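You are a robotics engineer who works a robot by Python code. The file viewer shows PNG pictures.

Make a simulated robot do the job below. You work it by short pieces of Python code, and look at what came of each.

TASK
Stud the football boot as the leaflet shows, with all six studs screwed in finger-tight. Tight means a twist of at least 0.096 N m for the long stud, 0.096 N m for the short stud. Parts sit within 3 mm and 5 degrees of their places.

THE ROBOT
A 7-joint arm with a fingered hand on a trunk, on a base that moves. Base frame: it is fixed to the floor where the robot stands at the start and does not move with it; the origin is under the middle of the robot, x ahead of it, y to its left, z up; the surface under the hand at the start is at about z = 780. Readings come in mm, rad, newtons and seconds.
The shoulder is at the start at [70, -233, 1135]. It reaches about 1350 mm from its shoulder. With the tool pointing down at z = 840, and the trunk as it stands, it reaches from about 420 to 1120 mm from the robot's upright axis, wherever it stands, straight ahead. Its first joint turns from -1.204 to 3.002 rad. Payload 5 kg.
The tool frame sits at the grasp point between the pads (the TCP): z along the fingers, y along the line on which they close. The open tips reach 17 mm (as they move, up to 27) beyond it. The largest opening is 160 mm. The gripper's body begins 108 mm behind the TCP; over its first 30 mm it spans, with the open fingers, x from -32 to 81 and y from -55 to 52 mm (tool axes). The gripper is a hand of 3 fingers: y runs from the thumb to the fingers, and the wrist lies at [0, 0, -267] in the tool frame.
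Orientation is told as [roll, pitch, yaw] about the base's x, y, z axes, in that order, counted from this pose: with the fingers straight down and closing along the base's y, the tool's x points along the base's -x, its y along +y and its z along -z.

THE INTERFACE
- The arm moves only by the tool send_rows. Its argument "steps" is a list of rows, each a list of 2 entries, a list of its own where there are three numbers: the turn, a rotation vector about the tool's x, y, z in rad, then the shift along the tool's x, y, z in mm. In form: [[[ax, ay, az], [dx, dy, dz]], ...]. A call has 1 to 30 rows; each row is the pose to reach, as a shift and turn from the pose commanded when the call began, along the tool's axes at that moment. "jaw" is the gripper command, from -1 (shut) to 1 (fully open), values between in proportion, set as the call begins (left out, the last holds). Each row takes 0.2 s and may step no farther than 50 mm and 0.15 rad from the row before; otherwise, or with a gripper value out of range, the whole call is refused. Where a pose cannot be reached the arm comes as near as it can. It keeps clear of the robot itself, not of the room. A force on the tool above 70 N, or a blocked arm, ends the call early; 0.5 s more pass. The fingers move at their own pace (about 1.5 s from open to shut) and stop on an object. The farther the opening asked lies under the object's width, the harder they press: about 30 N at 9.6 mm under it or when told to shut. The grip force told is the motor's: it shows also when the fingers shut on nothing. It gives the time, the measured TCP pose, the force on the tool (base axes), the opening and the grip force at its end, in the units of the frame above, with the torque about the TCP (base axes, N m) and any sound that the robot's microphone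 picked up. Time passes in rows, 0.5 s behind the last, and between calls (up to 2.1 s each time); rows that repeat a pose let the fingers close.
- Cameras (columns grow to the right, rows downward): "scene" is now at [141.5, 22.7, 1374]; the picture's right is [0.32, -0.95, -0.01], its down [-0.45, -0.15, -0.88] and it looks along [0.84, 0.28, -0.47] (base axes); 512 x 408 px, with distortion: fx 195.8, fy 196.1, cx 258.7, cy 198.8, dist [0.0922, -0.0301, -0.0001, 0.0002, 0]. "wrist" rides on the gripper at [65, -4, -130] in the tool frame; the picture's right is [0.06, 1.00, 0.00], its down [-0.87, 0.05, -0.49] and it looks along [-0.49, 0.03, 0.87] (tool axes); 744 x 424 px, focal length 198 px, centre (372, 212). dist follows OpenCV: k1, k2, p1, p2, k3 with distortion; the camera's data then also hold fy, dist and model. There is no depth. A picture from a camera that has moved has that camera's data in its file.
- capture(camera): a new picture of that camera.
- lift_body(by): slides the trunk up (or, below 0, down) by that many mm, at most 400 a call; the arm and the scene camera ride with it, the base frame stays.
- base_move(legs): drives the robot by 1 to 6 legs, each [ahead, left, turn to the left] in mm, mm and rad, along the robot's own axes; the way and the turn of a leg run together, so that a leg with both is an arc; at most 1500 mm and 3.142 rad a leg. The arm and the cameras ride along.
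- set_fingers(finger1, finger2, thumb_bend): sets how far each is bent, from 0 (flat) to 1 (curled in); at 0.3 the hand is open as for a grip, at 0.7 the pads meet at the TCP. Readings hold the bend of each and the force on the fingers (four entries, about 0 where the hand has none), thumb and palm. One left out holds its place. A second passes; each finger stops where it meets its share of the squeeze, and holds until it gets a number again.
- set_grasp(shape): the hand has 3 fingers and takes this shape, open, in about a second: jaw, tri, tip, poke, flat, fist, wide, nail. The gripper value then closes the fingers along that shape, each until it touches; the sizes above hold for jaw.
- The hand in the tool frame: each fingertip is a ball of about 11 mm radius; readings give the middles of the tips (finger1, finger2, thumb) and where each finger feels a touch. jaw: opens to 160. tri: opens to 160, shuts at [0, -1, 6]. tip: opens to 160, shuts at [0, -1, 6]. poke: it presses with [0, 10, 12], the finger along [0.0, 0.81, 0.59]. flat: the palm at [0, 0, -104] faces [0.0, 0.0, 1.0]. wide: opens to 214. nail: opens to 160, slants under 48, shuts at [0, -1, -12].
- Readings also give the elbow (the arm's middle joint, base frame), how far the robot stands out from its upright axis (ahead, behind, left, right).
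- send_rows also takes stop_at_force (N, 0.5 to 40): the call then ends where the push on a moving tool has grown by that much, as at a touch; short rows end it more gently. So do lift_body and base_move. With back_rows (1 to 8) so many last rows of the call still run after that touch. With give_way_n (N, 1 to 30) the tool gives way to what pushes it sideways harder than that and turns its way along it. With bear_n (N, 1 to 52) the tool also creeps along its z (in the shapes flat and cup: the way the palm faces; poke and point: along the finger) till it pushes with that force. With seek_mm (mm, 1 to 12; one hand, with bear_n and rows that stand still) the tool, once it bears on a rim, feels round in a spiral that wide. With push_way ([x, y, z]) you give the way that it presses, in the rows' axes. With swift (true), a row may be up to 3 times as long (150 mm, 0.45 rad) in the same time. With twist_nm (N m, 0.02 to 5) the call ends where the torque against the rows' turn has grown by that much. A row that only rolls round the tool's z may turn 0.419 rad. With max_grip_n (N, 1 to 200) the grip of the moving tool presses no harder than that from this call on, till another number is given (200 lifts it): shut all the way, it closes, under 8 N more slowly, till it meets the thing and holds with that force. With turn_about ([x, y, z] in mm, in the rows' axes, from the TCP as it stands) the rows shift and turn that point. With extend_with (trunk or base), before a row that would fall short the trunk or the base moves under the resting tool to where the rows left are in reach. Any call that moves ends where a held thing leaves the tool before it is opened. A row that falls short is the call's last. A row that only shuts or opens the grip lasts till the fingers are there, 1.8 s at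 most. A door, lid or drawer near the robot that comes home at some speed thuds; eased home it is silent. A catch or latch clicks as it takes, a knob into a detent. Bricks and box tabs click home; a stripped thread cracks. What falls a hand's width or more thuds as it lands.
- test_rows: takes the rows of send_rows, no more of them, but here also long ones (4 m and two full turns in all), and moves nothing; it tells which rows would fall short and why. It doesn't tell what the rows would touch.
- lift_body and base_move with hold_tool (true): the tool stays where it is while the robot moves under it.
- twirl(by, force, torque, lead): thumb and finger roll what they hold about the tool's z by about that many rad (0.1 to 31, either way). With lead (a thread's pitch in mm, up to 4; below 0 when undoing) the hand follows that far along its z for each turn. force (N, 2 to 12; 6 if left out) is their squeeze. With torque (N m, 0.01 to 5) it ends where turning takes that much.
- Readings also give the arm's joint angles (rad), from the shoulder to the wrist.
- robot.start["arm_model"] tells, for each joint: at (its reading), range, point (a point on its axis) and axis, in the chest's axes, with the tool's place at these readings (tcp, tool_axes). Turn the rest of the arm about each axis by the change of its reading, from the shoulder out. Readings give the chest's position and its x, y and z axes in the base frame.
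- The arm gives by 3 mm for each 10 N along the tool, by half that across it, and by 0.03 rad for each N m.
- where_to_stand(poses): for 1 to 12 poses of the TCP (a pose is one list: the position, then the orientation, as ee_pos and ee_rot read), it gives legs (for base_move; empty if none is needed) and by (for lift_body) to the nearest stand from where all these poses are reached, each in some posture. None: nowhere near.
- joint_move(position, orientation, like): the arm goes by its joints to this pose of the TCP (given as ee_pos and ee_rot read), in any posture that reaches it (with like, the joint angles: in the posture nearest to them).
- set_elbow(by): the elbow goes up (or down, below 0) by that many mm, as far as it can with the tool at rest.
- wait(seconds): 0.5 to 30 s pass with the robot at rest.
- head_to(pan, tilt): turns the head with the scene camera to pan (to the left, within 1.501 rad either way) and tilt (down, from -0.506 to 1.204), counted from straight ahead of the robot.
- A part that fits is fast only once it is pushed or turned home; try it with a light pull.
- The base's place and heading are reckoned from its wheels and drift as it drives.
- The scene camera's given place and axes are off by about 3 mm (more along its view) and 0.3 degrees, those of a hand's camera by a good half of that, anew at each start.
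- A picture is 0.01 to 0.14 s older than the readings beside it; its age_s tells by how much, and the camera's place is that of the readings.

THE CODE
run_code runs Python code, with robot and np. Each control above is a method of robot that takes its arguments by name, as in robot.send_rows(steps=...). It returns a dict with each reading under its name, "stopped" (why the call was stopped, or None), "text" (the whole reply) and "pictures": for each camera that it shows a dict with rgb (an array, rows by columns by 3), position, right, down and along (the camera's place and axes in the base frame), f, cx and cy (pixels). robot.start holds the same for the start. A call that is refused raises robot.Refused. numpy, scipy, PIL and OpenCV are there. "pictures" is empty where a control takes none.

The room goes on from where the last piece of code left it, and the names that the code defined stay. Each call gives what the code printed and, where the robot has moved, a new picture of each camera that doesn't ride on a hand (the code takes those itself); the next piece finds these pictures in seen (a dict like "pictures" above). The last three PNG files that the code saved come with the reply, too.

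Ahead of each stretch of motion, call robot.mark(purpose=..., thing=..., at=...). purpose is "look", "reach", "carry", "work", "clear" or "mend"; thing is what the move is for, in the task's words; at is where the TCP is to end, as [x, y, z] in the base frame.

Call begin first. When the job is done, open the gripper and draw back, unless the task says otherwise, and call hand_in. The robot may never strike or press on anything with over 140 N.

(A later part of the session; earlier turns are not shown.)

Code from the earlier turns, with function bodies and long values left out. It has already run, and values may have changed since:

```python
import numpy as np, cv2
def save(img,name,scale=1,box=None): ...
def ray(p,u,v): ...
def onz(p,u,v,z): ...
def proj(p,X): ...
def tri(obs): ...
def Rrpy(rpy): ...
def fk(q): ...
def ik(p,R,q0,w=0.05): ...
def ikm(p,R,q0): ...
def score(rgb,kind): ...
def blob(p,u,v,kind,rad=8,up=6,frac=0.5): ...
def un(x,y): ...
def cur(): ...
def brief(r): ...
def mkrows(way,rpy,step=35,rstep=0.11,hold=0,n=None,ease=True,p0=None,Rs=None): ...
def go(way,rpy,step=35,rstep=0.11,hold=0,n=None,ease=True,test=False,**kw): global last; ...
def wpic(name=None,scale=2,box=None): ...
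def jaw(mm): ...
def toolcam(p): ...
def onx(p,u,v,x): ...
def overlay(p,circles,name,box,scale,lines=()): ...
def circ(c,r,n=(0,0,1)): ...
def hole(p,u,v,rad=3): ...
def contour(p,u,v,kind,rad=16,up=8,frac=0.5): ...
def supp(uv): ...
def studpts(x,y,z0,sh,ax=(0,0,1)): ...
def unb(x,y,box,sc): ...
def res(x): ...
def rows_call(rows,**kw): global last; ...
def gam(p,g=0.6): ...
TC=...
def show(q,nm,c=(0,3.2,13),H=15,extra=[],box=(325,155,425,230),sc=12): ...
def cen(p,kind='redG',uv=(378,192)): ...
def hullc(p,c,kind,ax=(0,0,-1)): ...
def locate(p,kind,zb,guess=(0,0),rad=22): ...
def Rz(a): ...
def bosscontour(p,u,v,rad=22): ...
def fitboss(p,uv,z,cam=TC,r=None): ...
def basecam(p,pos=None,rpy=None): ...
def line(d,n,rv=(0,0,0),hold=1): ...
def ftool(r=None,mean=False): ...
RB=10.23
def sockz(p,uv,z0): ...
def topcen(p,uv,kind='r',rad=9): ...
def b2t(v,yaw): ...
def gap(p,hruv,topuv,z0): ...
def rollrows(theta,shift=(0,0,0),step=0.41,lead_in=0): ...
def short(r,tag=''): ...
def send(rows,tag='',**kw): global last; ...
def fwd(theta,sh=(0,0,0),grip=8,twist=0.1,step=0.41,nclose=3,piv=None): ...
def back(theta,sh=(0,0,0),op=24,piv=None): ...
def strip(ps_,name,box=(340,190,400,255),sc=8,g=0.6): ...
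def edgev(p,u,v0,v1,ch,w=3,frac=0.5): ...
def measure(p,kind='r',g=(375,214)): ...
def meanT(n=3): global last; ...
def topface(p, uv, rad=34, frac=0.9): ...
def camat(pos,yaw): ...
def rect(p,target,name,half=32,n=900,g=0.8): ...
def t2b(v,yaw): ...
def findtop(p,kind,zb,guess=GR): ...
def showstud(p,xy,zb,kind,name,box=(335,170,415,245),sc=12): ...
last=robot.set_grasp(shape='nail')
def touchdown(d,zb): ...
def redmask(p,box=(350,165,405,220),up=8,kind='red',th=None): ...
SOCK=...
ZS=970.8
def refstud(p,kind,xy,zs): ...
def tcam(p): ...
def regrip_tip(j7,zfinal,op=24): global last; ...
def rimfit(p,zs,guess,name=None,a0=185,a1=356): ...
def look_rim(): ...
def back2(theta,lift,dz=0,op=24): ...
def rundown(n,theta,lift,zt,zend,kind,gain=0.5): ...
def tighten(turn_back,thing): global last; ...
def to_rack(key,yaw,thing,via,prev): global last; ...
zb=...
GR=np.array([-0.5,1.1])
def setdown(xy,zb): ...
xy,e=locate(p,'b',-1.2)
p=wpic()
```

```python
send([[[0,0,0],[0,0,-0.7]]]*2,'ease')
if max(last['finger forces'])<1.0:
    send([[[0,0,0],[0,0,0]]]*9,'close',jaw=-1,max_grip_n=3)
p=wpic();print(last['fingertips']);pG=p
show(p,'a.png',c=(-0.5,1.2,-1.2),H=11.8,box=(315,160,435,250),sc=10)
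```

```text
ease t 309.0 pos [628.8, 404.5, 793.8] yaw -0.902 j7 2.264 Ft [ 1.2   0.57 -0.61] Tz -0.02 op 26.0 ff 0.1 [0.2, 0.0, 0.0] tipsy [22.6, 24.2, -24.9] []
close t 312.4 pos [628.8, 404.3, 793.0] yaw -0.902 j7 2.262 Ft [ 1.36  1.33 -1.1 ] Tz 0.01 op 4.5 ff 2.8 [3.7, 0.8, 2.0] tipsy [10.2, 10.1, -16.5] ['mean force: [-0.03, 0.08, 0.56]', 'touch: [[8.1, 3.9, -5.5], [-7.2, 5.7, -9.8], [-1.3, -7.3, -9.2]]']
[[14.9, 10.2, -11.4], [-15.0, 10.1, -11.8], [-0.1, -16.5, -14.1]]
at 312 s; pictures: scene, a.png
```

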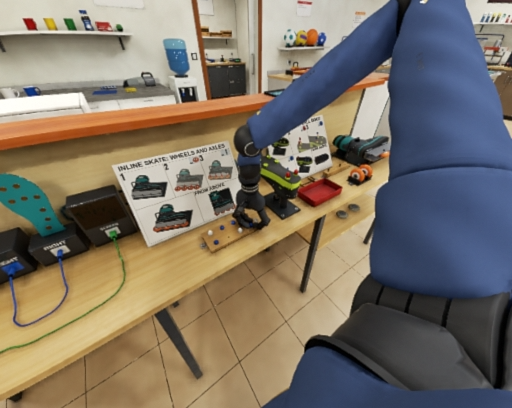

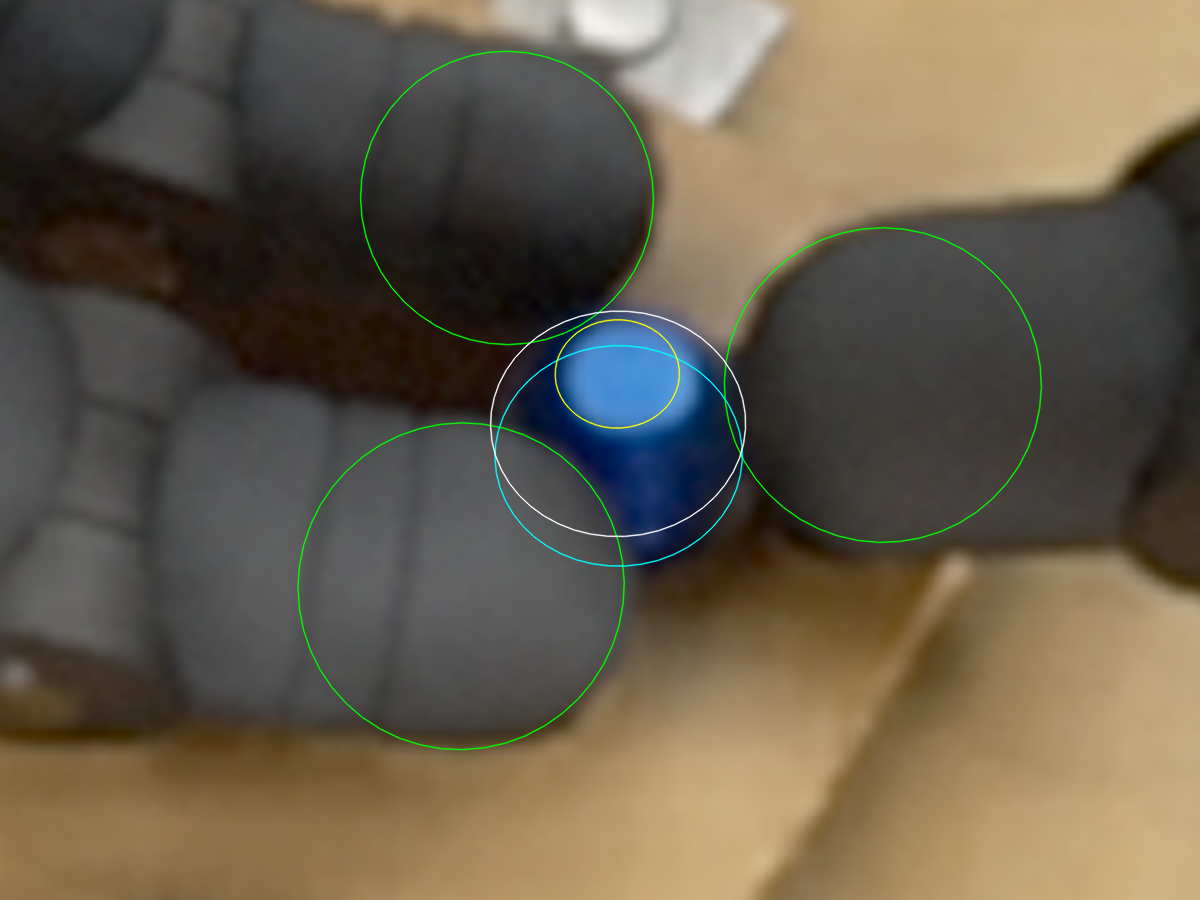

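```python
robot.mark(purpose="carry",thing="first short stud (blue) to the left ball socket",at=[774,268,977])
send([[[0,0,0],[0.3,0.3,-z]] for z in (1,2.5,4,4,4)],'lift')
p=wpic();print(last['fingertips'])
strip([pG,p],'a.png',box=(345,192,395,242),sc=14)
```

```text
lift t 313.5 pos [628.1, 402.6, 795.6] yaw -0.902 j7 2.262 Ft [ 0.77 -0.02 -1.5 ] Tz 0.01 op 2.4 ff 2.5 [1.7, 0.0, 0.5] tipsy [8.3, 8.7, -14.8] ['mean force: [-0.41, 0.24, 0.79]', 'touch: [[8.3, 4.1, -5.4], -, [-0.2, -5.9, -6.3]]']
[[15.1, 8.3, -12.3], [-15.7, 8.7, -12.4], [-0.3, -14.8, -13.9]]
at 314 s; pictures: scene, a.png
```

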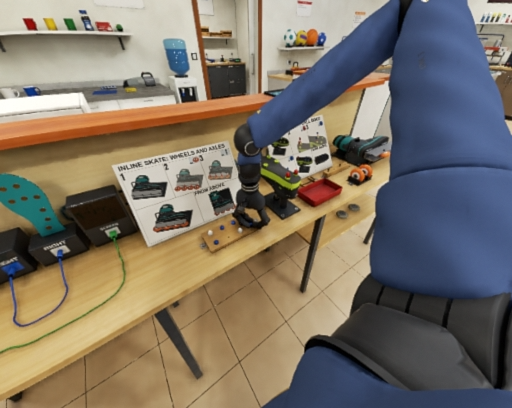

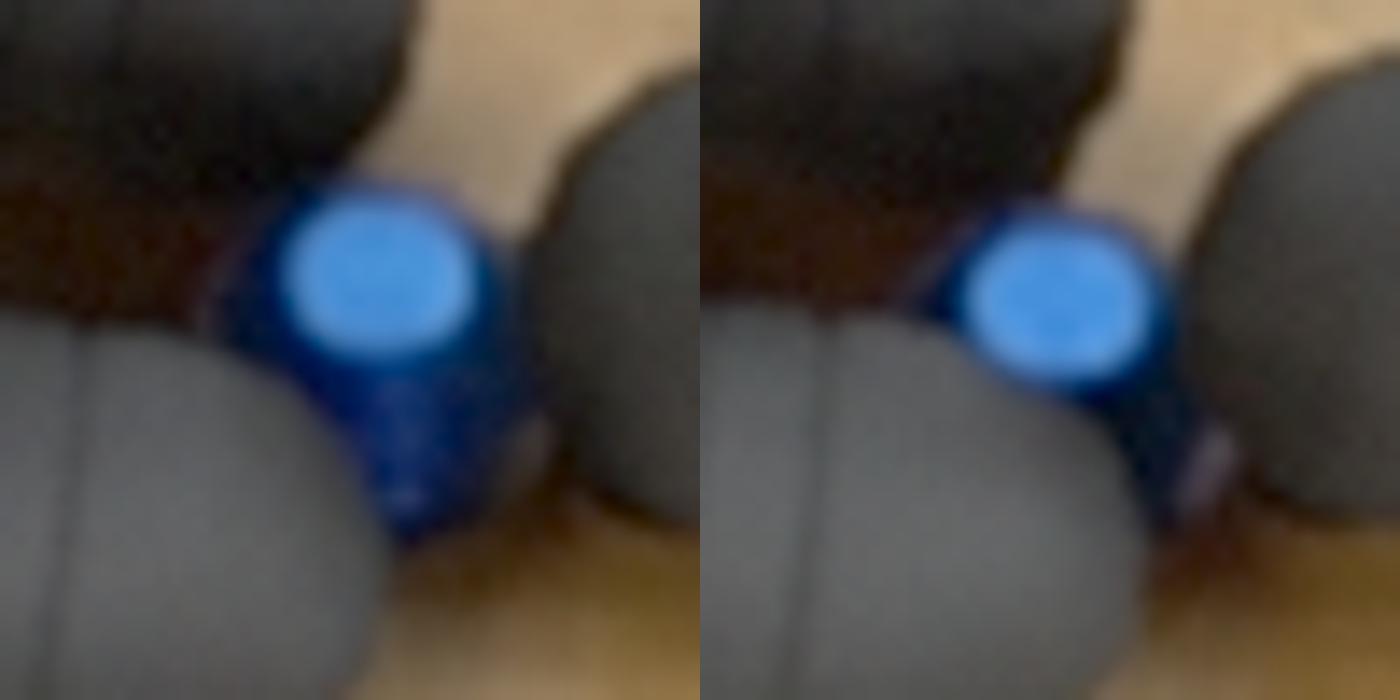

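```python
robot.mark(purpose="mend",thing="first short stud (blue): regrip it by the collar between two nails",at=[624,410,793])
a=0.3;GD=np.array([-7.8,-0.3])
now=np.array([0.0,1.5]);d=now-Rz(a)@GD
rows=[[[0,0,0],[0,0,0]]]+[[[0,0,a*s],[d[0]*s,d[1]*s,0]] for s in (0.3,0.7,1,1)]
send(rows,'shift',jaw=jaw(28),max_grip_n=12)
p=wpic('b.png',3,(220,100,530,350));xy,e=locate(p,'b',2.5,guess=GD);print('stud',xy,e)
show(p,'a.png',c=(*xy,2.5),H=11.8,box=(315,160,435,250),sc=10)
```

```text
shift t 315.5 pos [627.2, 411.8, 797.3] yaw -1.204 j7 2.58 Ft [ 0.7  -0.16 -0.  ] Tz -0.03 op 27.0 ff 0.0 [0.0, 0.0, 0.1] tipsy [24.8, 24.8, -26.7] []
stud [-9.63  0.12] [-0.12 -0.36 -0.11  0.1 ]
at 316 s; pictures: scene, b.png, a.png
```

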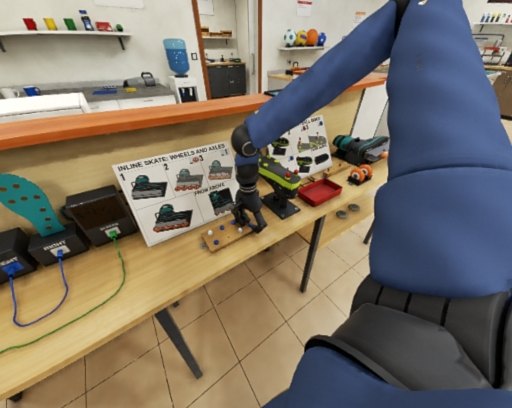

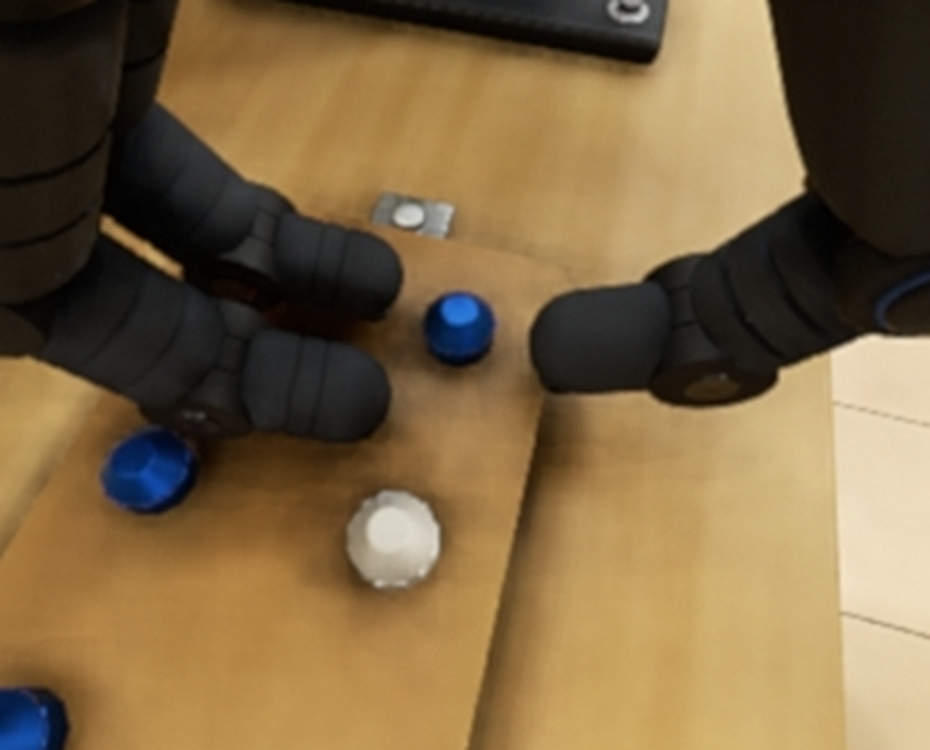

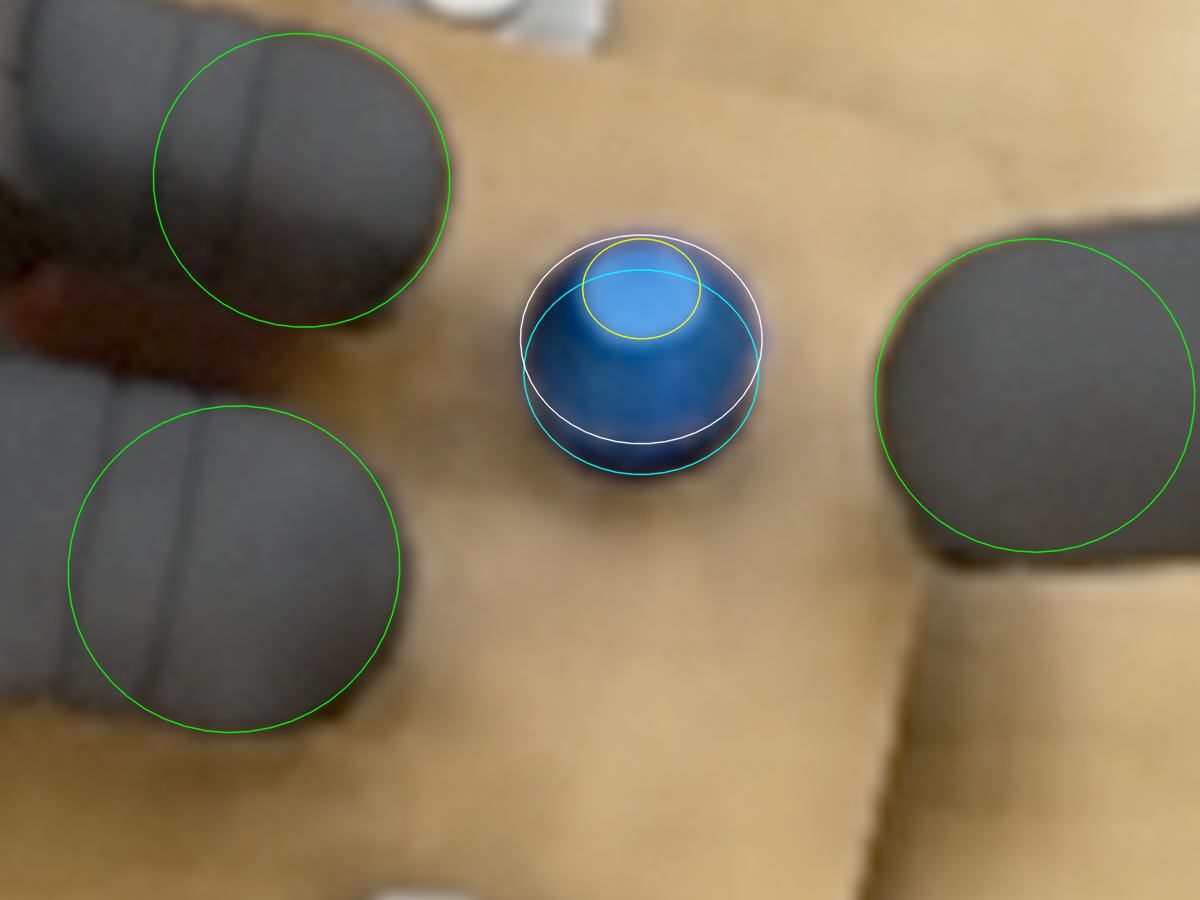

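```python
GD=np.array([-8.2,-0.2])
send([[[0,0,0],[-1.5,0.3,z]] for z in (1.8,3.4,3.4)],'down')
p0=wpic();xy,e=locate(p0,'b',-0.6,guess=GD);print('stud',xy,e)
if max(last['finger forces'])<0.8 and np.abs(xy-GD).max()<1.3:
    send([[[0,0,0],[0,0,0]]]*9,'close',jaw=-1,max_grip_n=4)
p=wpic();print(last['fingertips']);pG=p
strip([p0,p],'a.png',box=(335,175,405,245),sc=10)
```

```text
down t 316.2 pos [627.9, 409.2, 792.4] yaw -1.201 j7 2.569 Ft [-0.37  0.39 -0.5 ] Tz 0.0 op 27.2 ff 0.0 [0.0, 0.0, 0.1] tipsy [24.8, 24.8, -26.7] []
stud [-7.36 -0.32] [ 0.11 -0.13 -0.44  0.28]
close t 318.4 pos [627.8, 409.1, 792.6] yaw -1.201 j7 2.569 Ft [-0.63 -0.57 -1.6 ] Tz 0.02 op 7.1 ff 3.7 [0.0, 3.5, 3.7] tipsy [10.3, 15.4, -16.4] ['mean force: [0.01, -0.01, 1.29]', 'touch: [-, [-9.3, 9.1, -3.5], [-2.8, -7.6, -8.7]]']
[[15.1, 10.3, -13.5], [-15.4, 15.4, -11.4], [-0.1, -16.4, -12.5]]
at 318 s; pictures: scene, a.png
```

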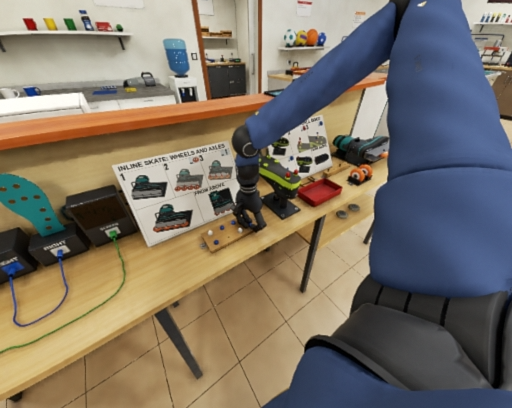

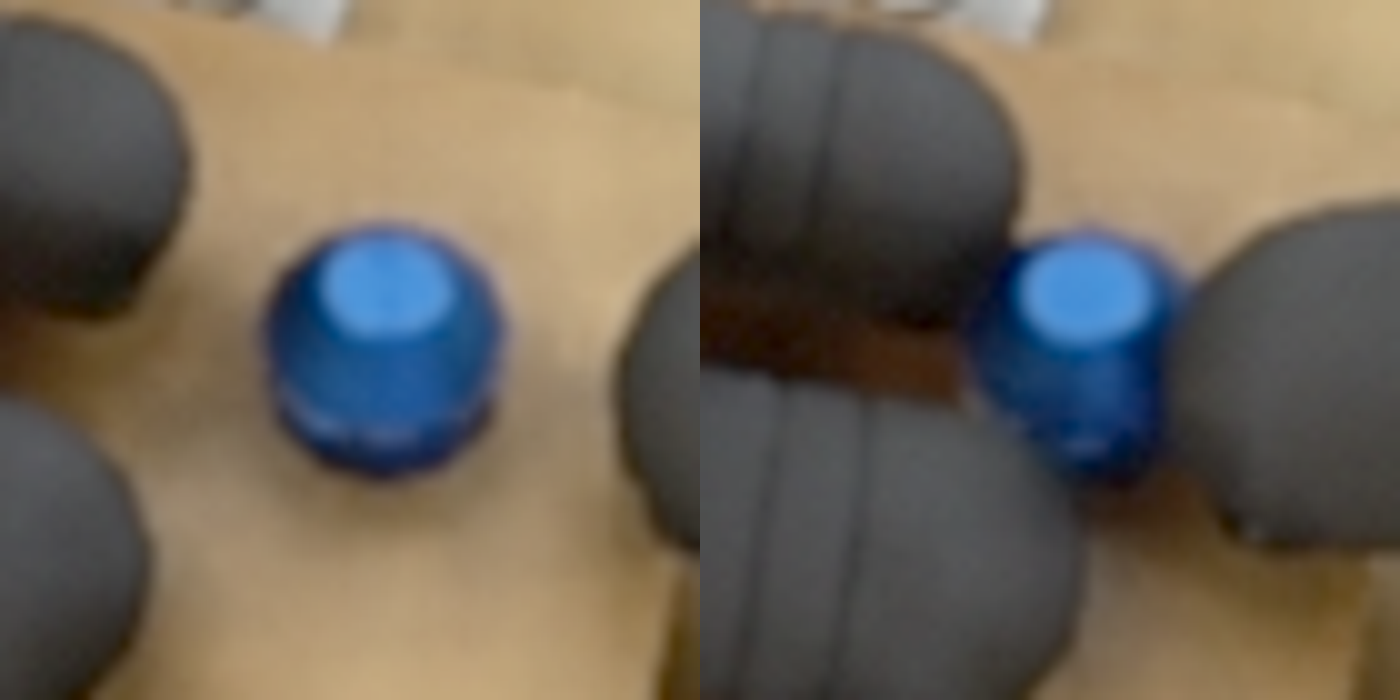

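```python
robot.mark(purpose="carry",thing="first short stud (blue) to the left ball socket",at=[774,268,977])
send([[[0,0,0],[0,0,-z]] for z in (1,3,5,5,5)],'lift')
p=wpic();print(last['fingertips'])
strip([pG,p],'a.png',box=(345,185,395,235),sc=14)
```

```text
lift t 319.5 pos [628.3, 411.5, 796.8] yaw -1.201 j7 2.573 Ft [-0.52 -0.31  0.7 ] Tz -0.03 op 6.6 ff 3.8 [0.0, 2.9, 3.2] tipsy [10.3, 16.2, -16.4] ['mean force: [-0.63, -0.4, 0.21]', 'touch: [-, [-8.7, 9.4, -5.0], [-2.5, -8.0, -7.8]]']
[[15.1, 10.3, -13.5], [-14.9, 16.2, -11.2], [-0.1, -16.4, -12.5]]
at 320 s; pictures: scene, a.png
```

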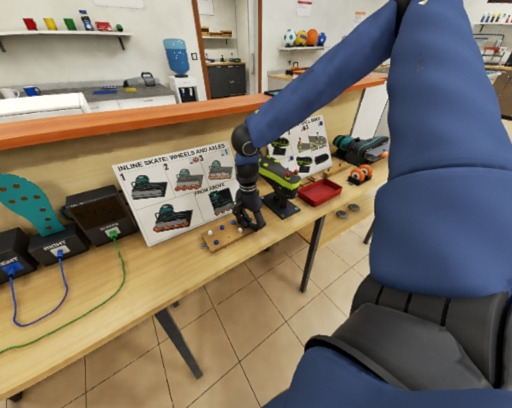

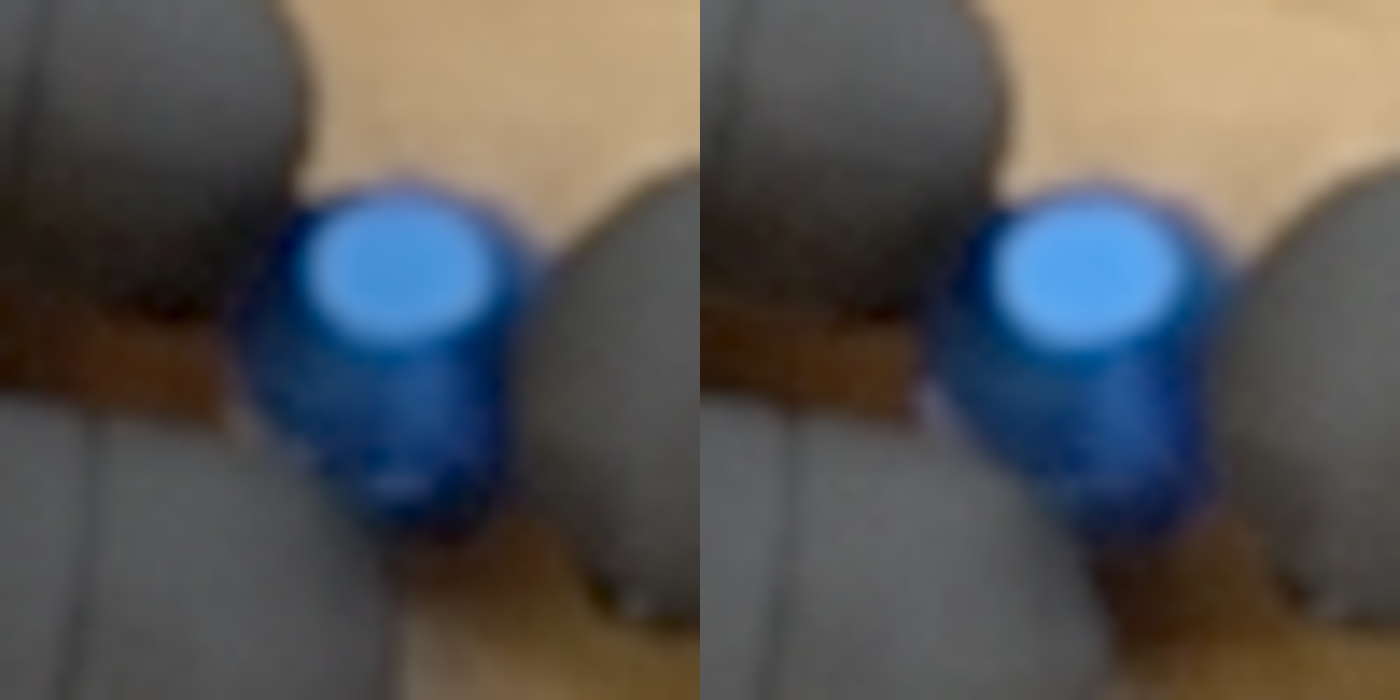

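```python
p1=p
send([[[0,0,0],[0,0,-z]] for z in (2,5,9,14,20,20)],'lift')
p=wpic();print(last['fingertips'])
strip([p1,p],'a.png',box=(345,185,395,235),sc=14)
```

```text
lift t 321.0 pos [629.2, 411.1, 819.0] yaw -1.201 j7 2.571 Ft [-0.25  0.65  0.5 ] Tz 0.0 op 7.0 ff 4.4 [0.0, 3.1, 3.2] tipsy [10.3, 14.8, -16.4] ['touch: [-, [-9.4, 8.6, -4.3], [-3.0, -7.8, -8.6]]']
[[15.1, 10.3, -13.5], [-14.0, 14.8, -11.7], [-0.1, -16.4, -12.5]]
at 321 s; pictures: scene, a.png
```

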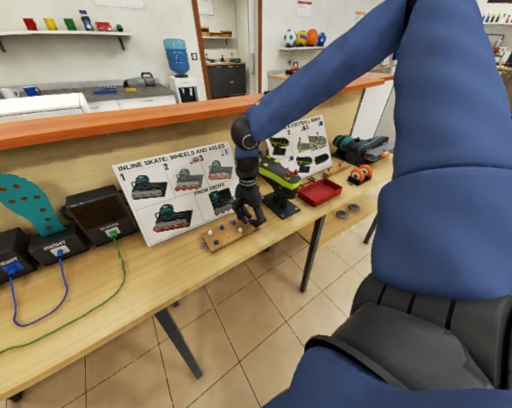

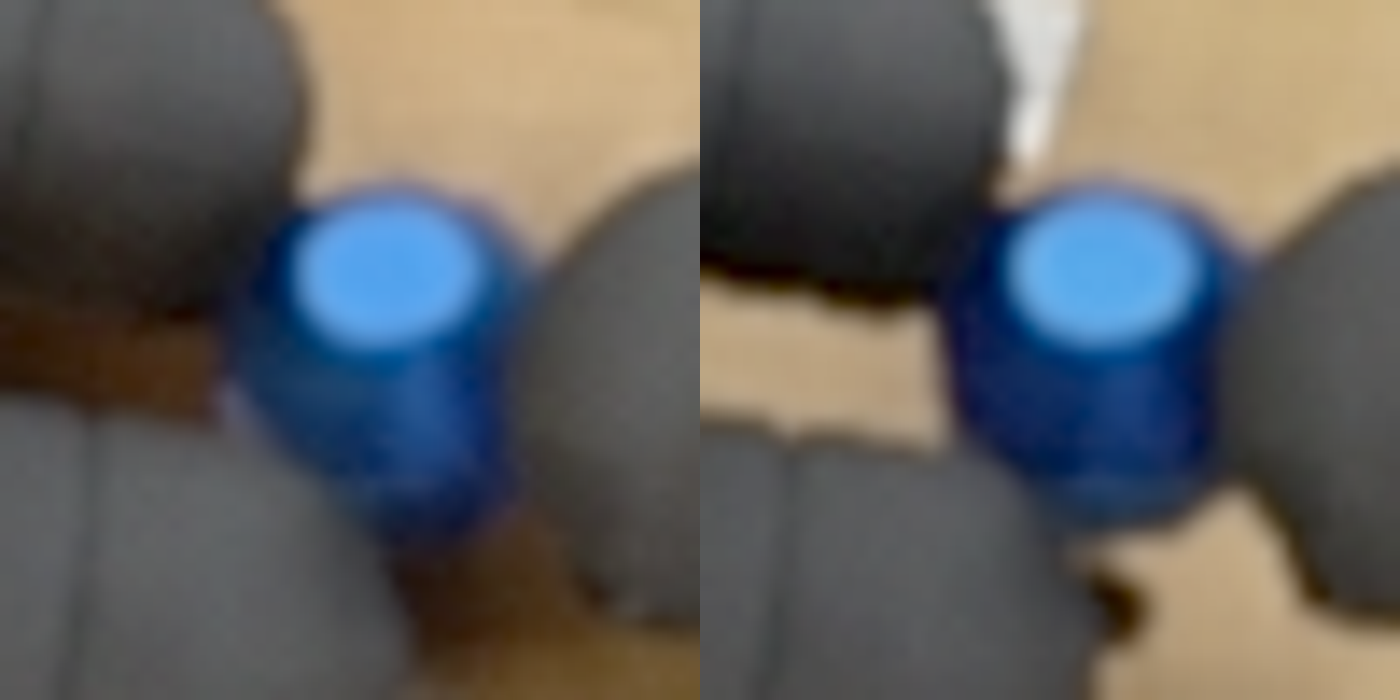

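```python
import inspect
p=wpic('b.png',3,(220,100,530,350))
show(p,'a.png',c=(-7.5,-0.3,-0.6),H=14.5,box=(315,160,435,250),sc=9)
s=robot.capture(camera='scene')['pictures']['scene'];save(s['rgb'],'s.png',2)
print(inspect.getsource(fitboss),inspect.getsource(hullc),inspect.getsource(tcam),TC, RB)
```

```text
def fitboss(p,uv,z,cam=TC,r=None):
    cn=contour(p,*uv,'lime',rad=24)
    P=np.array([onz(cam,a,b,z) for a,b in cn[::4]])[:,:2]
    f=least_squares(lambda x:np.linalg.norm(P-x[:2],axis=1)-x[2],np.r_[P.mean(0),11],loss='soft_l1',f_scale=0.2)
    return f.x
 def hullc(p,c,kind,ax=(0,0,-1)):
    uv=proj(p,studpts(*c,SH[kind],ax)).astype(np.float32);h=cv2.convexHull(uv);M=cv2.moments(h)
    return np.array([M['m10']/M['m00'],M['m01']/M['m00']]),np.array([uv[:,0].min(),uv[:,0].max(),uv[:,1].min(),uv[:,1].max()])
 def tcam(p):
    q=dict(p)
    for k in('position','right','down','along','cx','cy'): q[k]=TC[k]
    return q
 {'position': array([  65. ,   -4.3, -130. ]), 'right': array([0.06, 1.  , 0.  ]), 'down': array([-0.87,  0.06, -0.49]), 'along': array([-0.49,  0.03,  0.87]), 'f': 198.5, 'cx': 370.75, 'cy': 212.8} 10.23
at 321 s; pictures: b.png, a.png, s.png
```

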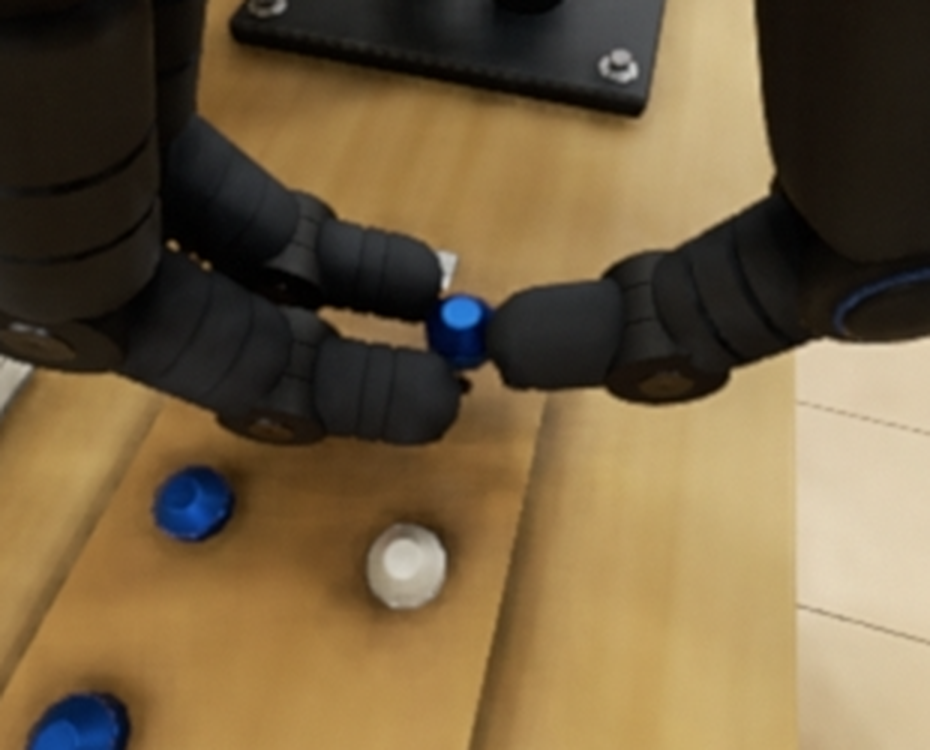

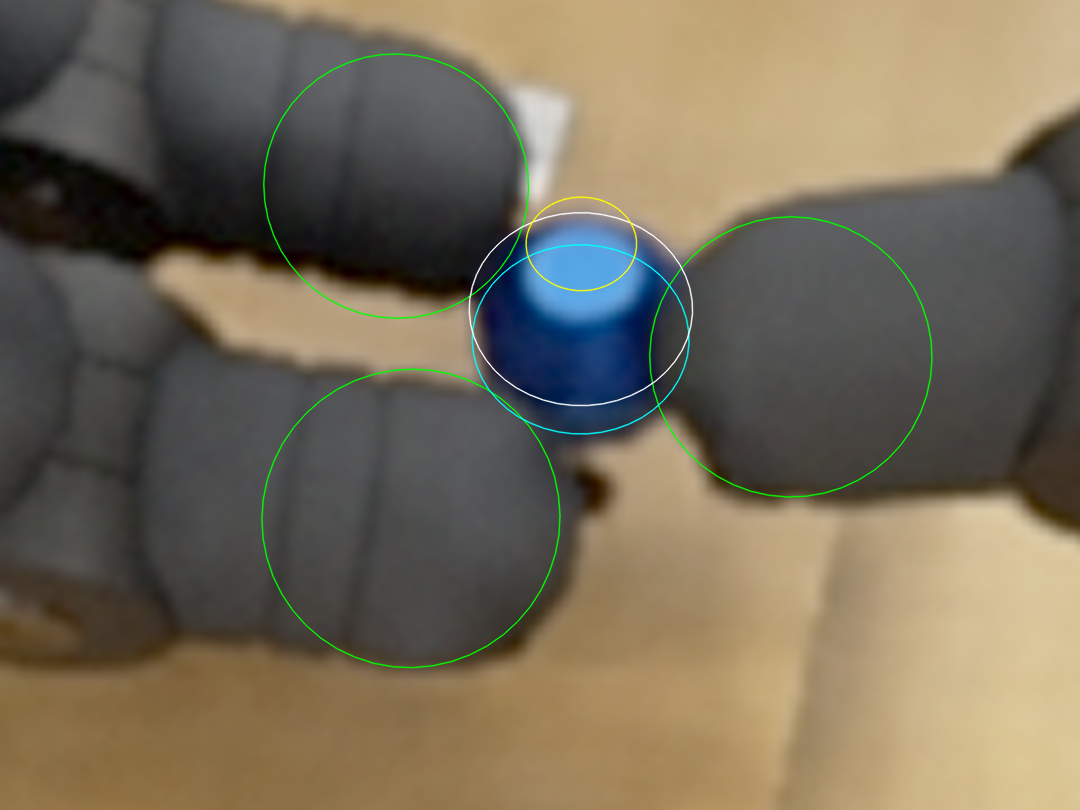

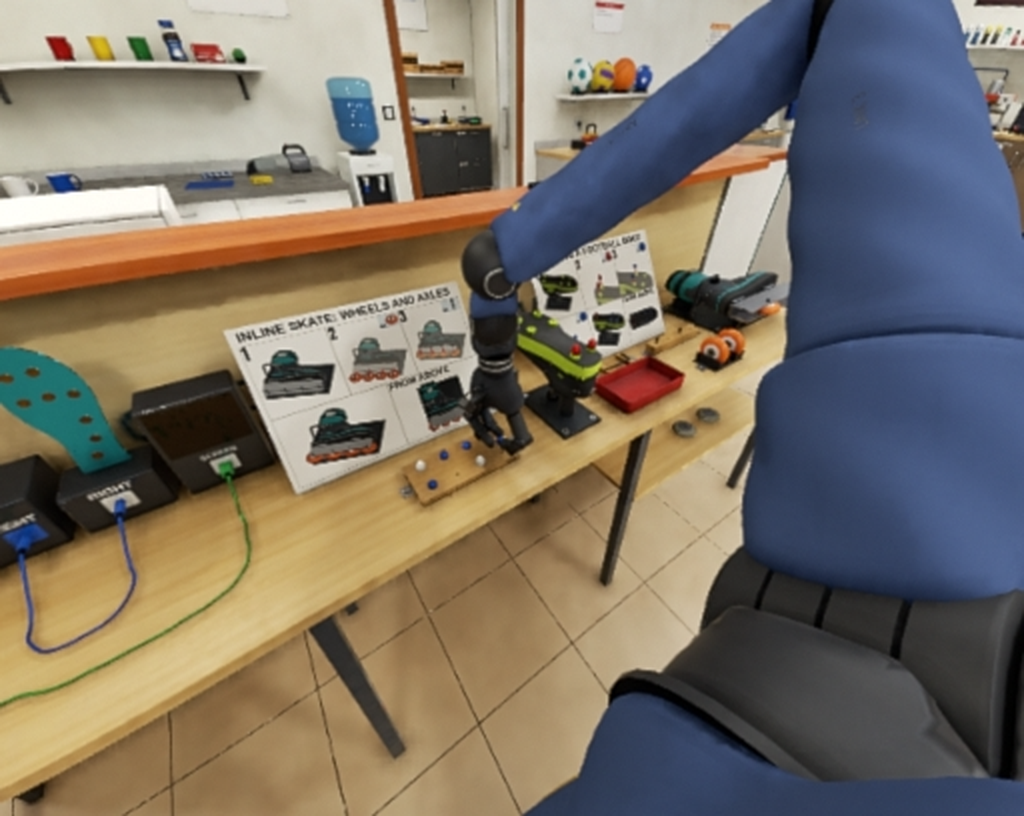

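```python
yaw=-0.7
tg=np.array(SOCK['ml'][:2])-t2b([18,-9],yaw)
robot.mark(purpose="carry",thing="short blue stud to the left ball socket",at=[*(np.array(SOCK['ml'][:2])-t2b([-7.5,0],yaw)),976])
rows=mkrows([[640,405,880],[680,365,985],[735,312,1010],[*tg,1003]],[0,0,yaw],step=32,hold=1)
t=robot.test_rows(steps=rows)['text'].split('\n')[0];print(len(rows),t,tg)
if t.startswith('every'):
    send(rows,'carry')
    p=wpic('b.png',3,(220,100,530,350))
    z0=basecam(p)['e'][2]-ZS
    s=sockz(p,proj(TC,[18,-9,z0])[0],z0);print(z0,s)
    show(p,'a.png',c=(-7.5,-0.3,-0.6),H=11.8,extra=[(circ([*s[:2],z0],10.1),(255,0,255))],box=(315,170,435,280),sc=9)
```

```text
15 every row is in reach [794.07 264.09]
carry t 324.3 pos [792.9, 263.4, 1003.5] yaw -0.698 j7 1.562 Ft [ 0.02 -1.06  0.7 ] Tz -0.02 op 7.1 ff 4.1 [0.0, 3.1, 3.3] tipsy [10.3, 14.8, -16.4] ['touch: [-, [-9.2, 8.0, -3.6], [-3.2, -7.6, -8.8]]']
33.010030426997446 [18.86 -8.79 30.6 ]
at 324 s; pictures: scene, b.png, a.png
```

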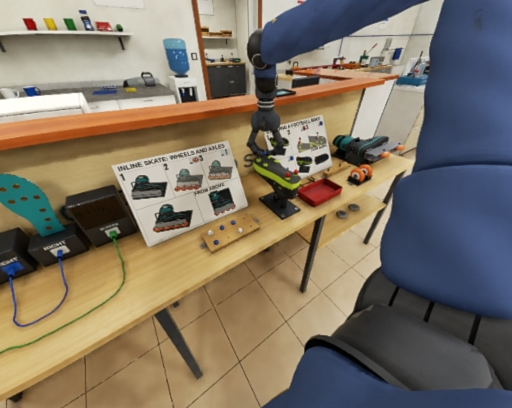

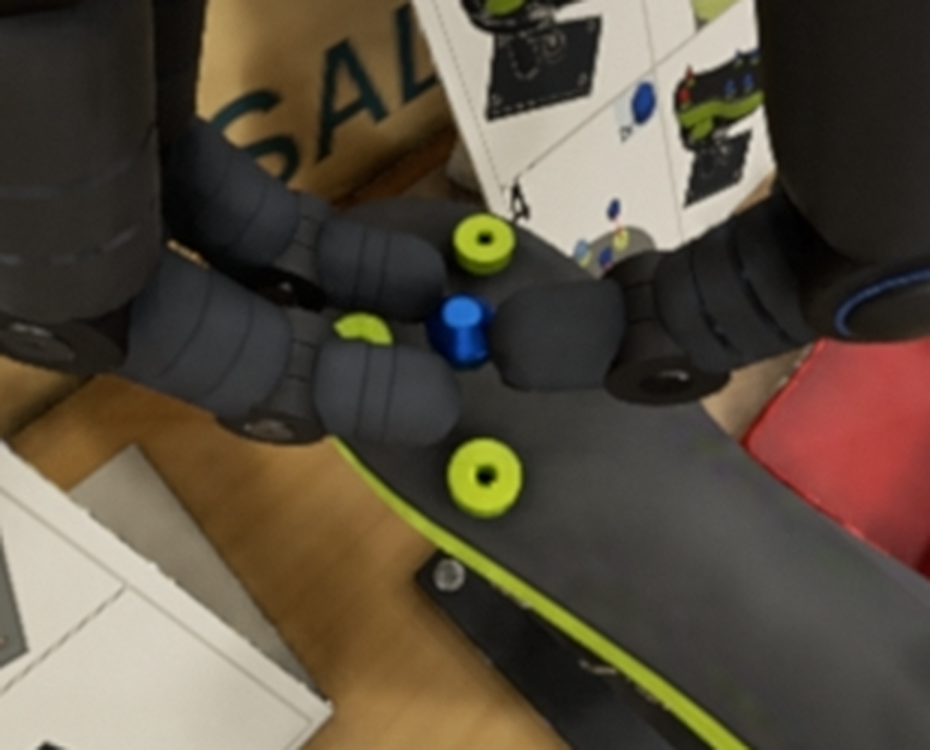

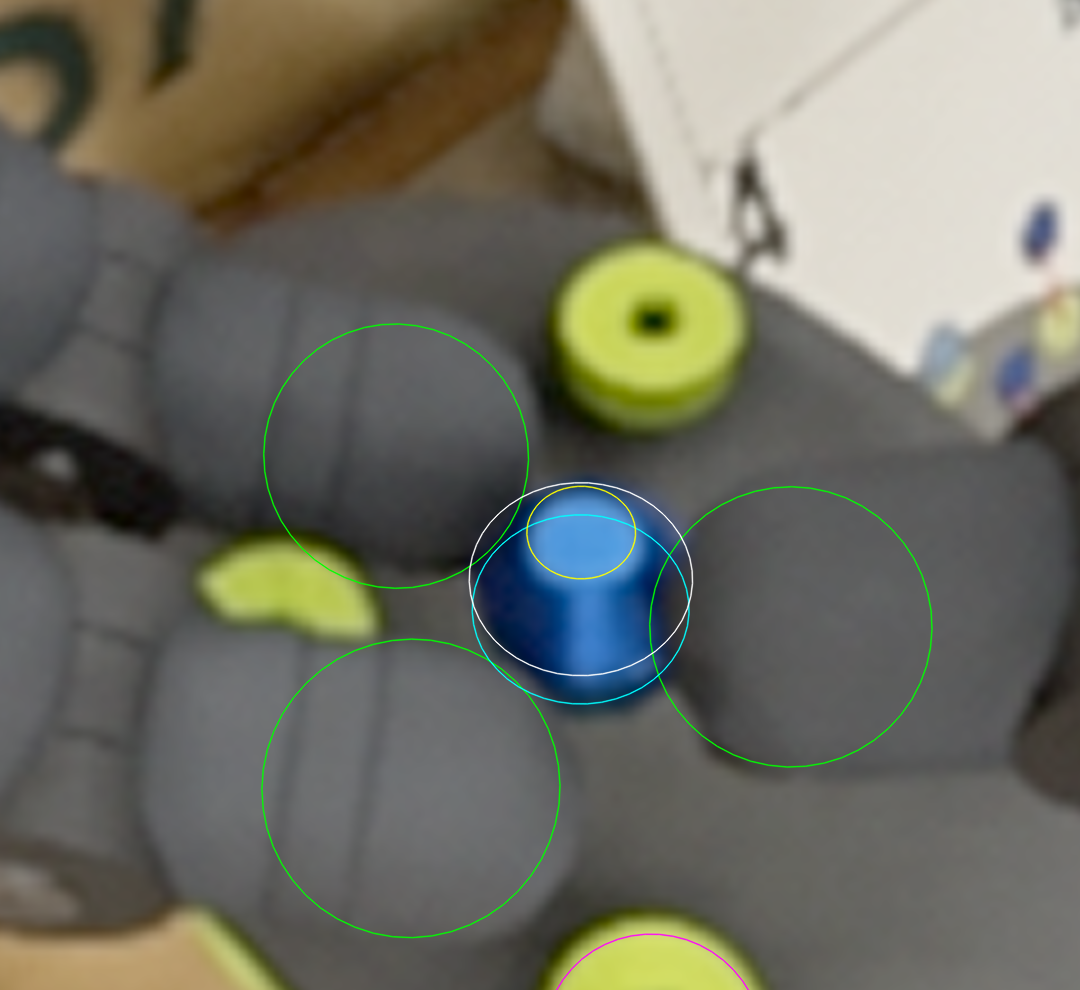

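```python
def sockat(p,uv,z):
    uv=hole(p,*uv,5);b=fitboss(p,uv,z);h=onz(TC,*uv,z);return b,h
for z in (30.6,32,33,34): print(z,sockat(p,proj(TC,[18,-9,z0])[0],z))
b,h=sockat(p,proj(TC,[18,-9,z0])[0],32.5);s=np.r_[(b[:2]+h[:2])/2,32.5]
uvtr=proj(TC,[-64,-4.4,33])[0];print('tr',uvtr, hole(p,*uvtr,5)); tr0=onz(TC,*hole(p,*uvtr,5),32.5);print(tr0)
SX=np.array([-7.0,-0.5])
d=np.r_[s[:2]-SX,32.5-13.5];print(d)
send(line(d,4),'over')
p1=wpic('b.png',3,(220,100,530,350));zs=basecam(p1)['e'][2]-ZS;print(zs)
show(p1,'a.png',c=(*SX,-0.6),H=11.8,extra=[(circ([*SX,zs],10.1),(255,0,255)),(circ([*SX,zs+7.5],10.1),(255,0,255))],box=(315,160,435,250),sc=9)
```

```text
30.6 (array([18.77, -8.67, 10.23]), array([18.95, -8.9 , 30.6 ]))
32 (array([18.37, -8.71, 10.32]), array([18.55, -8.94, 32.  ]))
33 (array([18.08, -8.74, 10.38]), array([18.27, -8.97, 33.  ]))
34 (array([17.79, -8.77, 10.45]), array([17.98, -9.  , 34.  ]))
tr [362.78 243.54] (np.float64(361.782972085112), np.float64(243.79374899725792))
[-63.99  -5.41  32.5 ]
[25.32 -8.34 19.  ]
over t 325.4 pos [768.2, 275.1, 983.7] yaw -0.699 j7 1.62 Ft [-0.08  0.06  0.2 ] Tz 0.04 op 7.1 ff 4.0 [0.1, 3.1, 3.2] tipsy [10.3, 14.8, -16.4] ['touch: [-, [-9.2, 8.0, -3.9], [-4.2, -8.0, -8.2]]']
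12.909159491245418
at 325 s; pictures: scene, b.png, a.png
```

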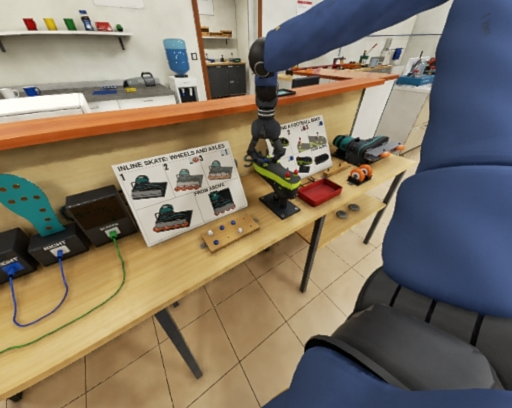

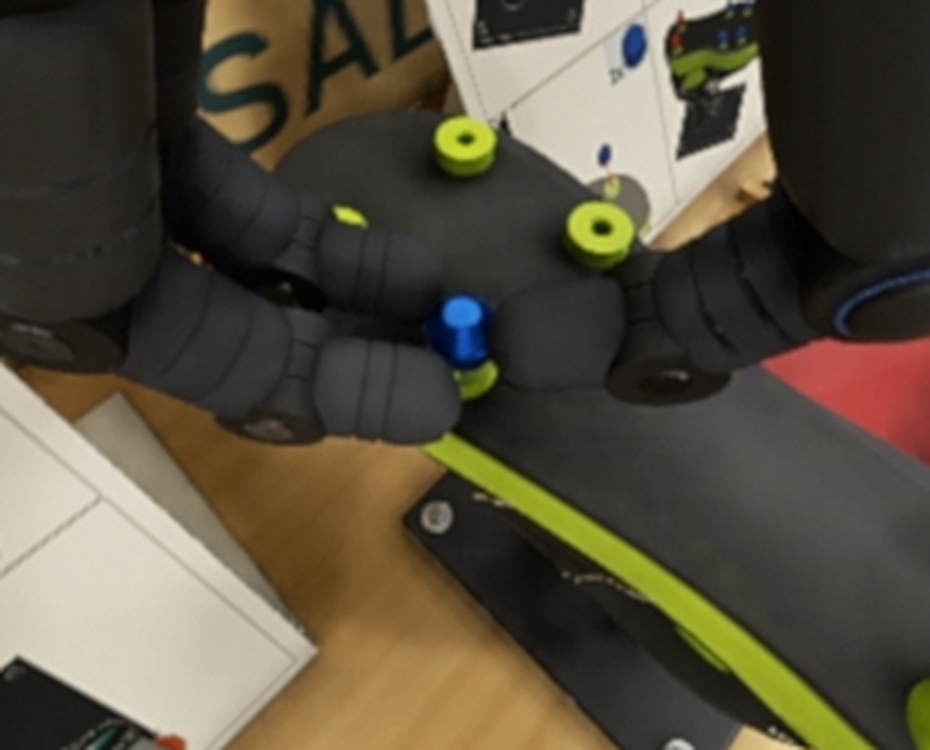

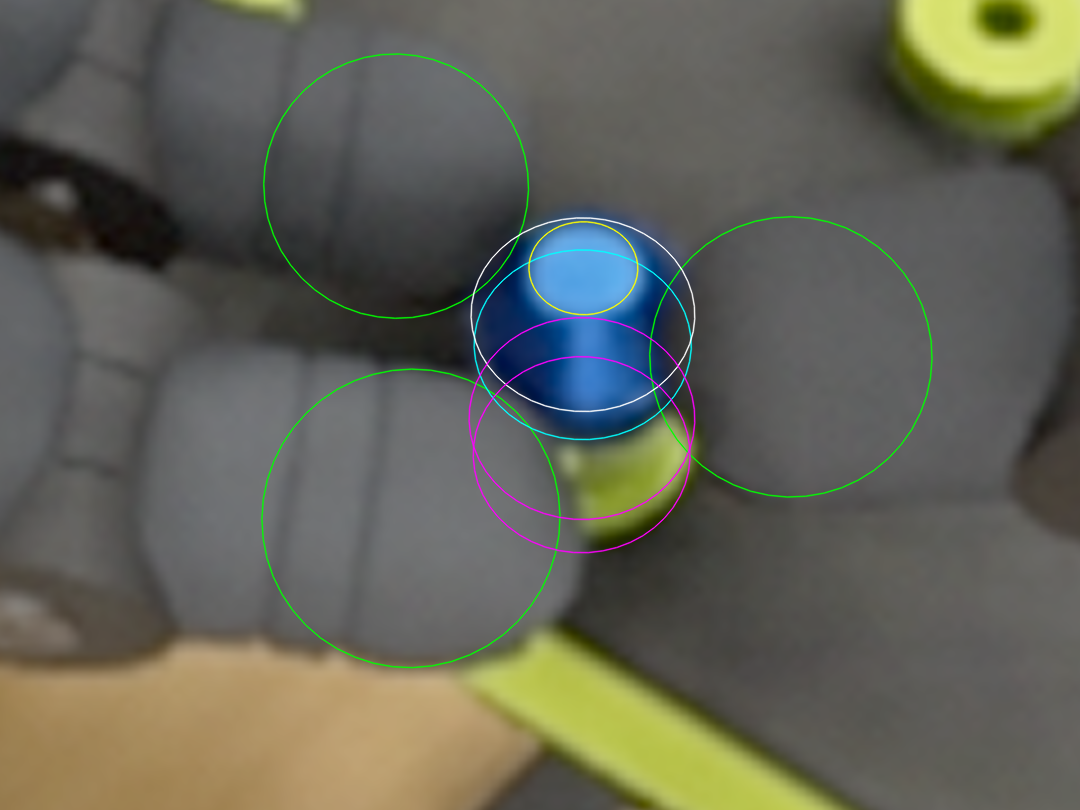

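```python
print(rimfit(p1,zs,SX,a0=185,a1=270))
uv=proj(TC,[tr0[0]-d[0],tr0[1]-d[1],zs])[0];uvh=hole(p1,*uv,4);print(uv,uvh)
for z in (12,13,14): 
    q=onz(TC,*uvh,z);print(z,q,'ml->',q[:2]+s[:2]-tr0[:2])
# triangulate tr from both pictures
c0,c1=basecam(p),basecam(p1);print(c0['e'],c1['e'])
uv0=hole(p,*uvtr,5)
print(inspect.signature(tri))
def tri2(obs):
    A=np.zeros((3,3));b=np.zeros(3)
    for c,uv in obs:
        o,dd=ray(c,*uv);dd=dd/np.linalg.norm(dd);M=np.eye(3)-np.outer(dd,dd);A+=M;b+=M@o
    return np.linalg.solve(A,b)
print(tri2([(c0,uv0),(c1,uvh)]))
```

```text
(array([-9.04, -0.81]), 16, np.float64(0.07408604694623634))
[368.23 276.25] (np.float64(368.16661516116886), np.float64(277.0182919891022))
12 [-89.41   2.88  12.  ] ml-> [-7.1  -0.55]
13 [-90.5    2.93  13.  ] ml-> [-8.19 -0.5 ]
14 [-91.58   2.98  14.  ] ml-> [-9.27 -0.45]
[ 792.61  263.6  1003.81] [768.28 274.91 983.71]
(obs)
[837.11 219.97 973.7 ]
at 325 s; pictures: none, as the robot has not moved
```

```python
rows=[[[0,0,0],[-0.8,-0.2,z]] for z in (1.5,3,4,5,6,7,8,9)]
send(rows,'lower',stop_at_force=1.8)
p2=wpic();zs=basecam(p2)['e'][2]-ZS;print(zs,last['stopped'])
show(p2,'a.png',c=(*SX,-0.6),H=11.8,extra=[(circ([*SX,zs],10.1),(255,0,255)),(circ([*SX,zs+7.5],10.1),(255,0,255))],box=(315,160,435,250),sc=9)
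```

```text
lower t 327.8 pos [769.1, 271.6, 976.6] yaw -0.699 j7 1.618 Ft [ 0.52 -0.17  0.7 ] Tz 0.0 op 7.1 ff 4.0 [0.0, 3.5, 3.8] tipsy [10.3, 14.8, -16.4] ['touch: [-, [-9.6, 8.5, -4.1], [-3.7, -7.5, -7.5]]', "stopped in row 8: the force on the tool changed by as much as was asked; the commanded pose now lies on the row's line, as far along as the tool got"]
5.4255039634676905 stopped in row 8: the force on the tool changed by as much as was asked; the commanded pose now lies on the row's line, as far along as the tool got
at 328 s; pictures: scene, a.png
```

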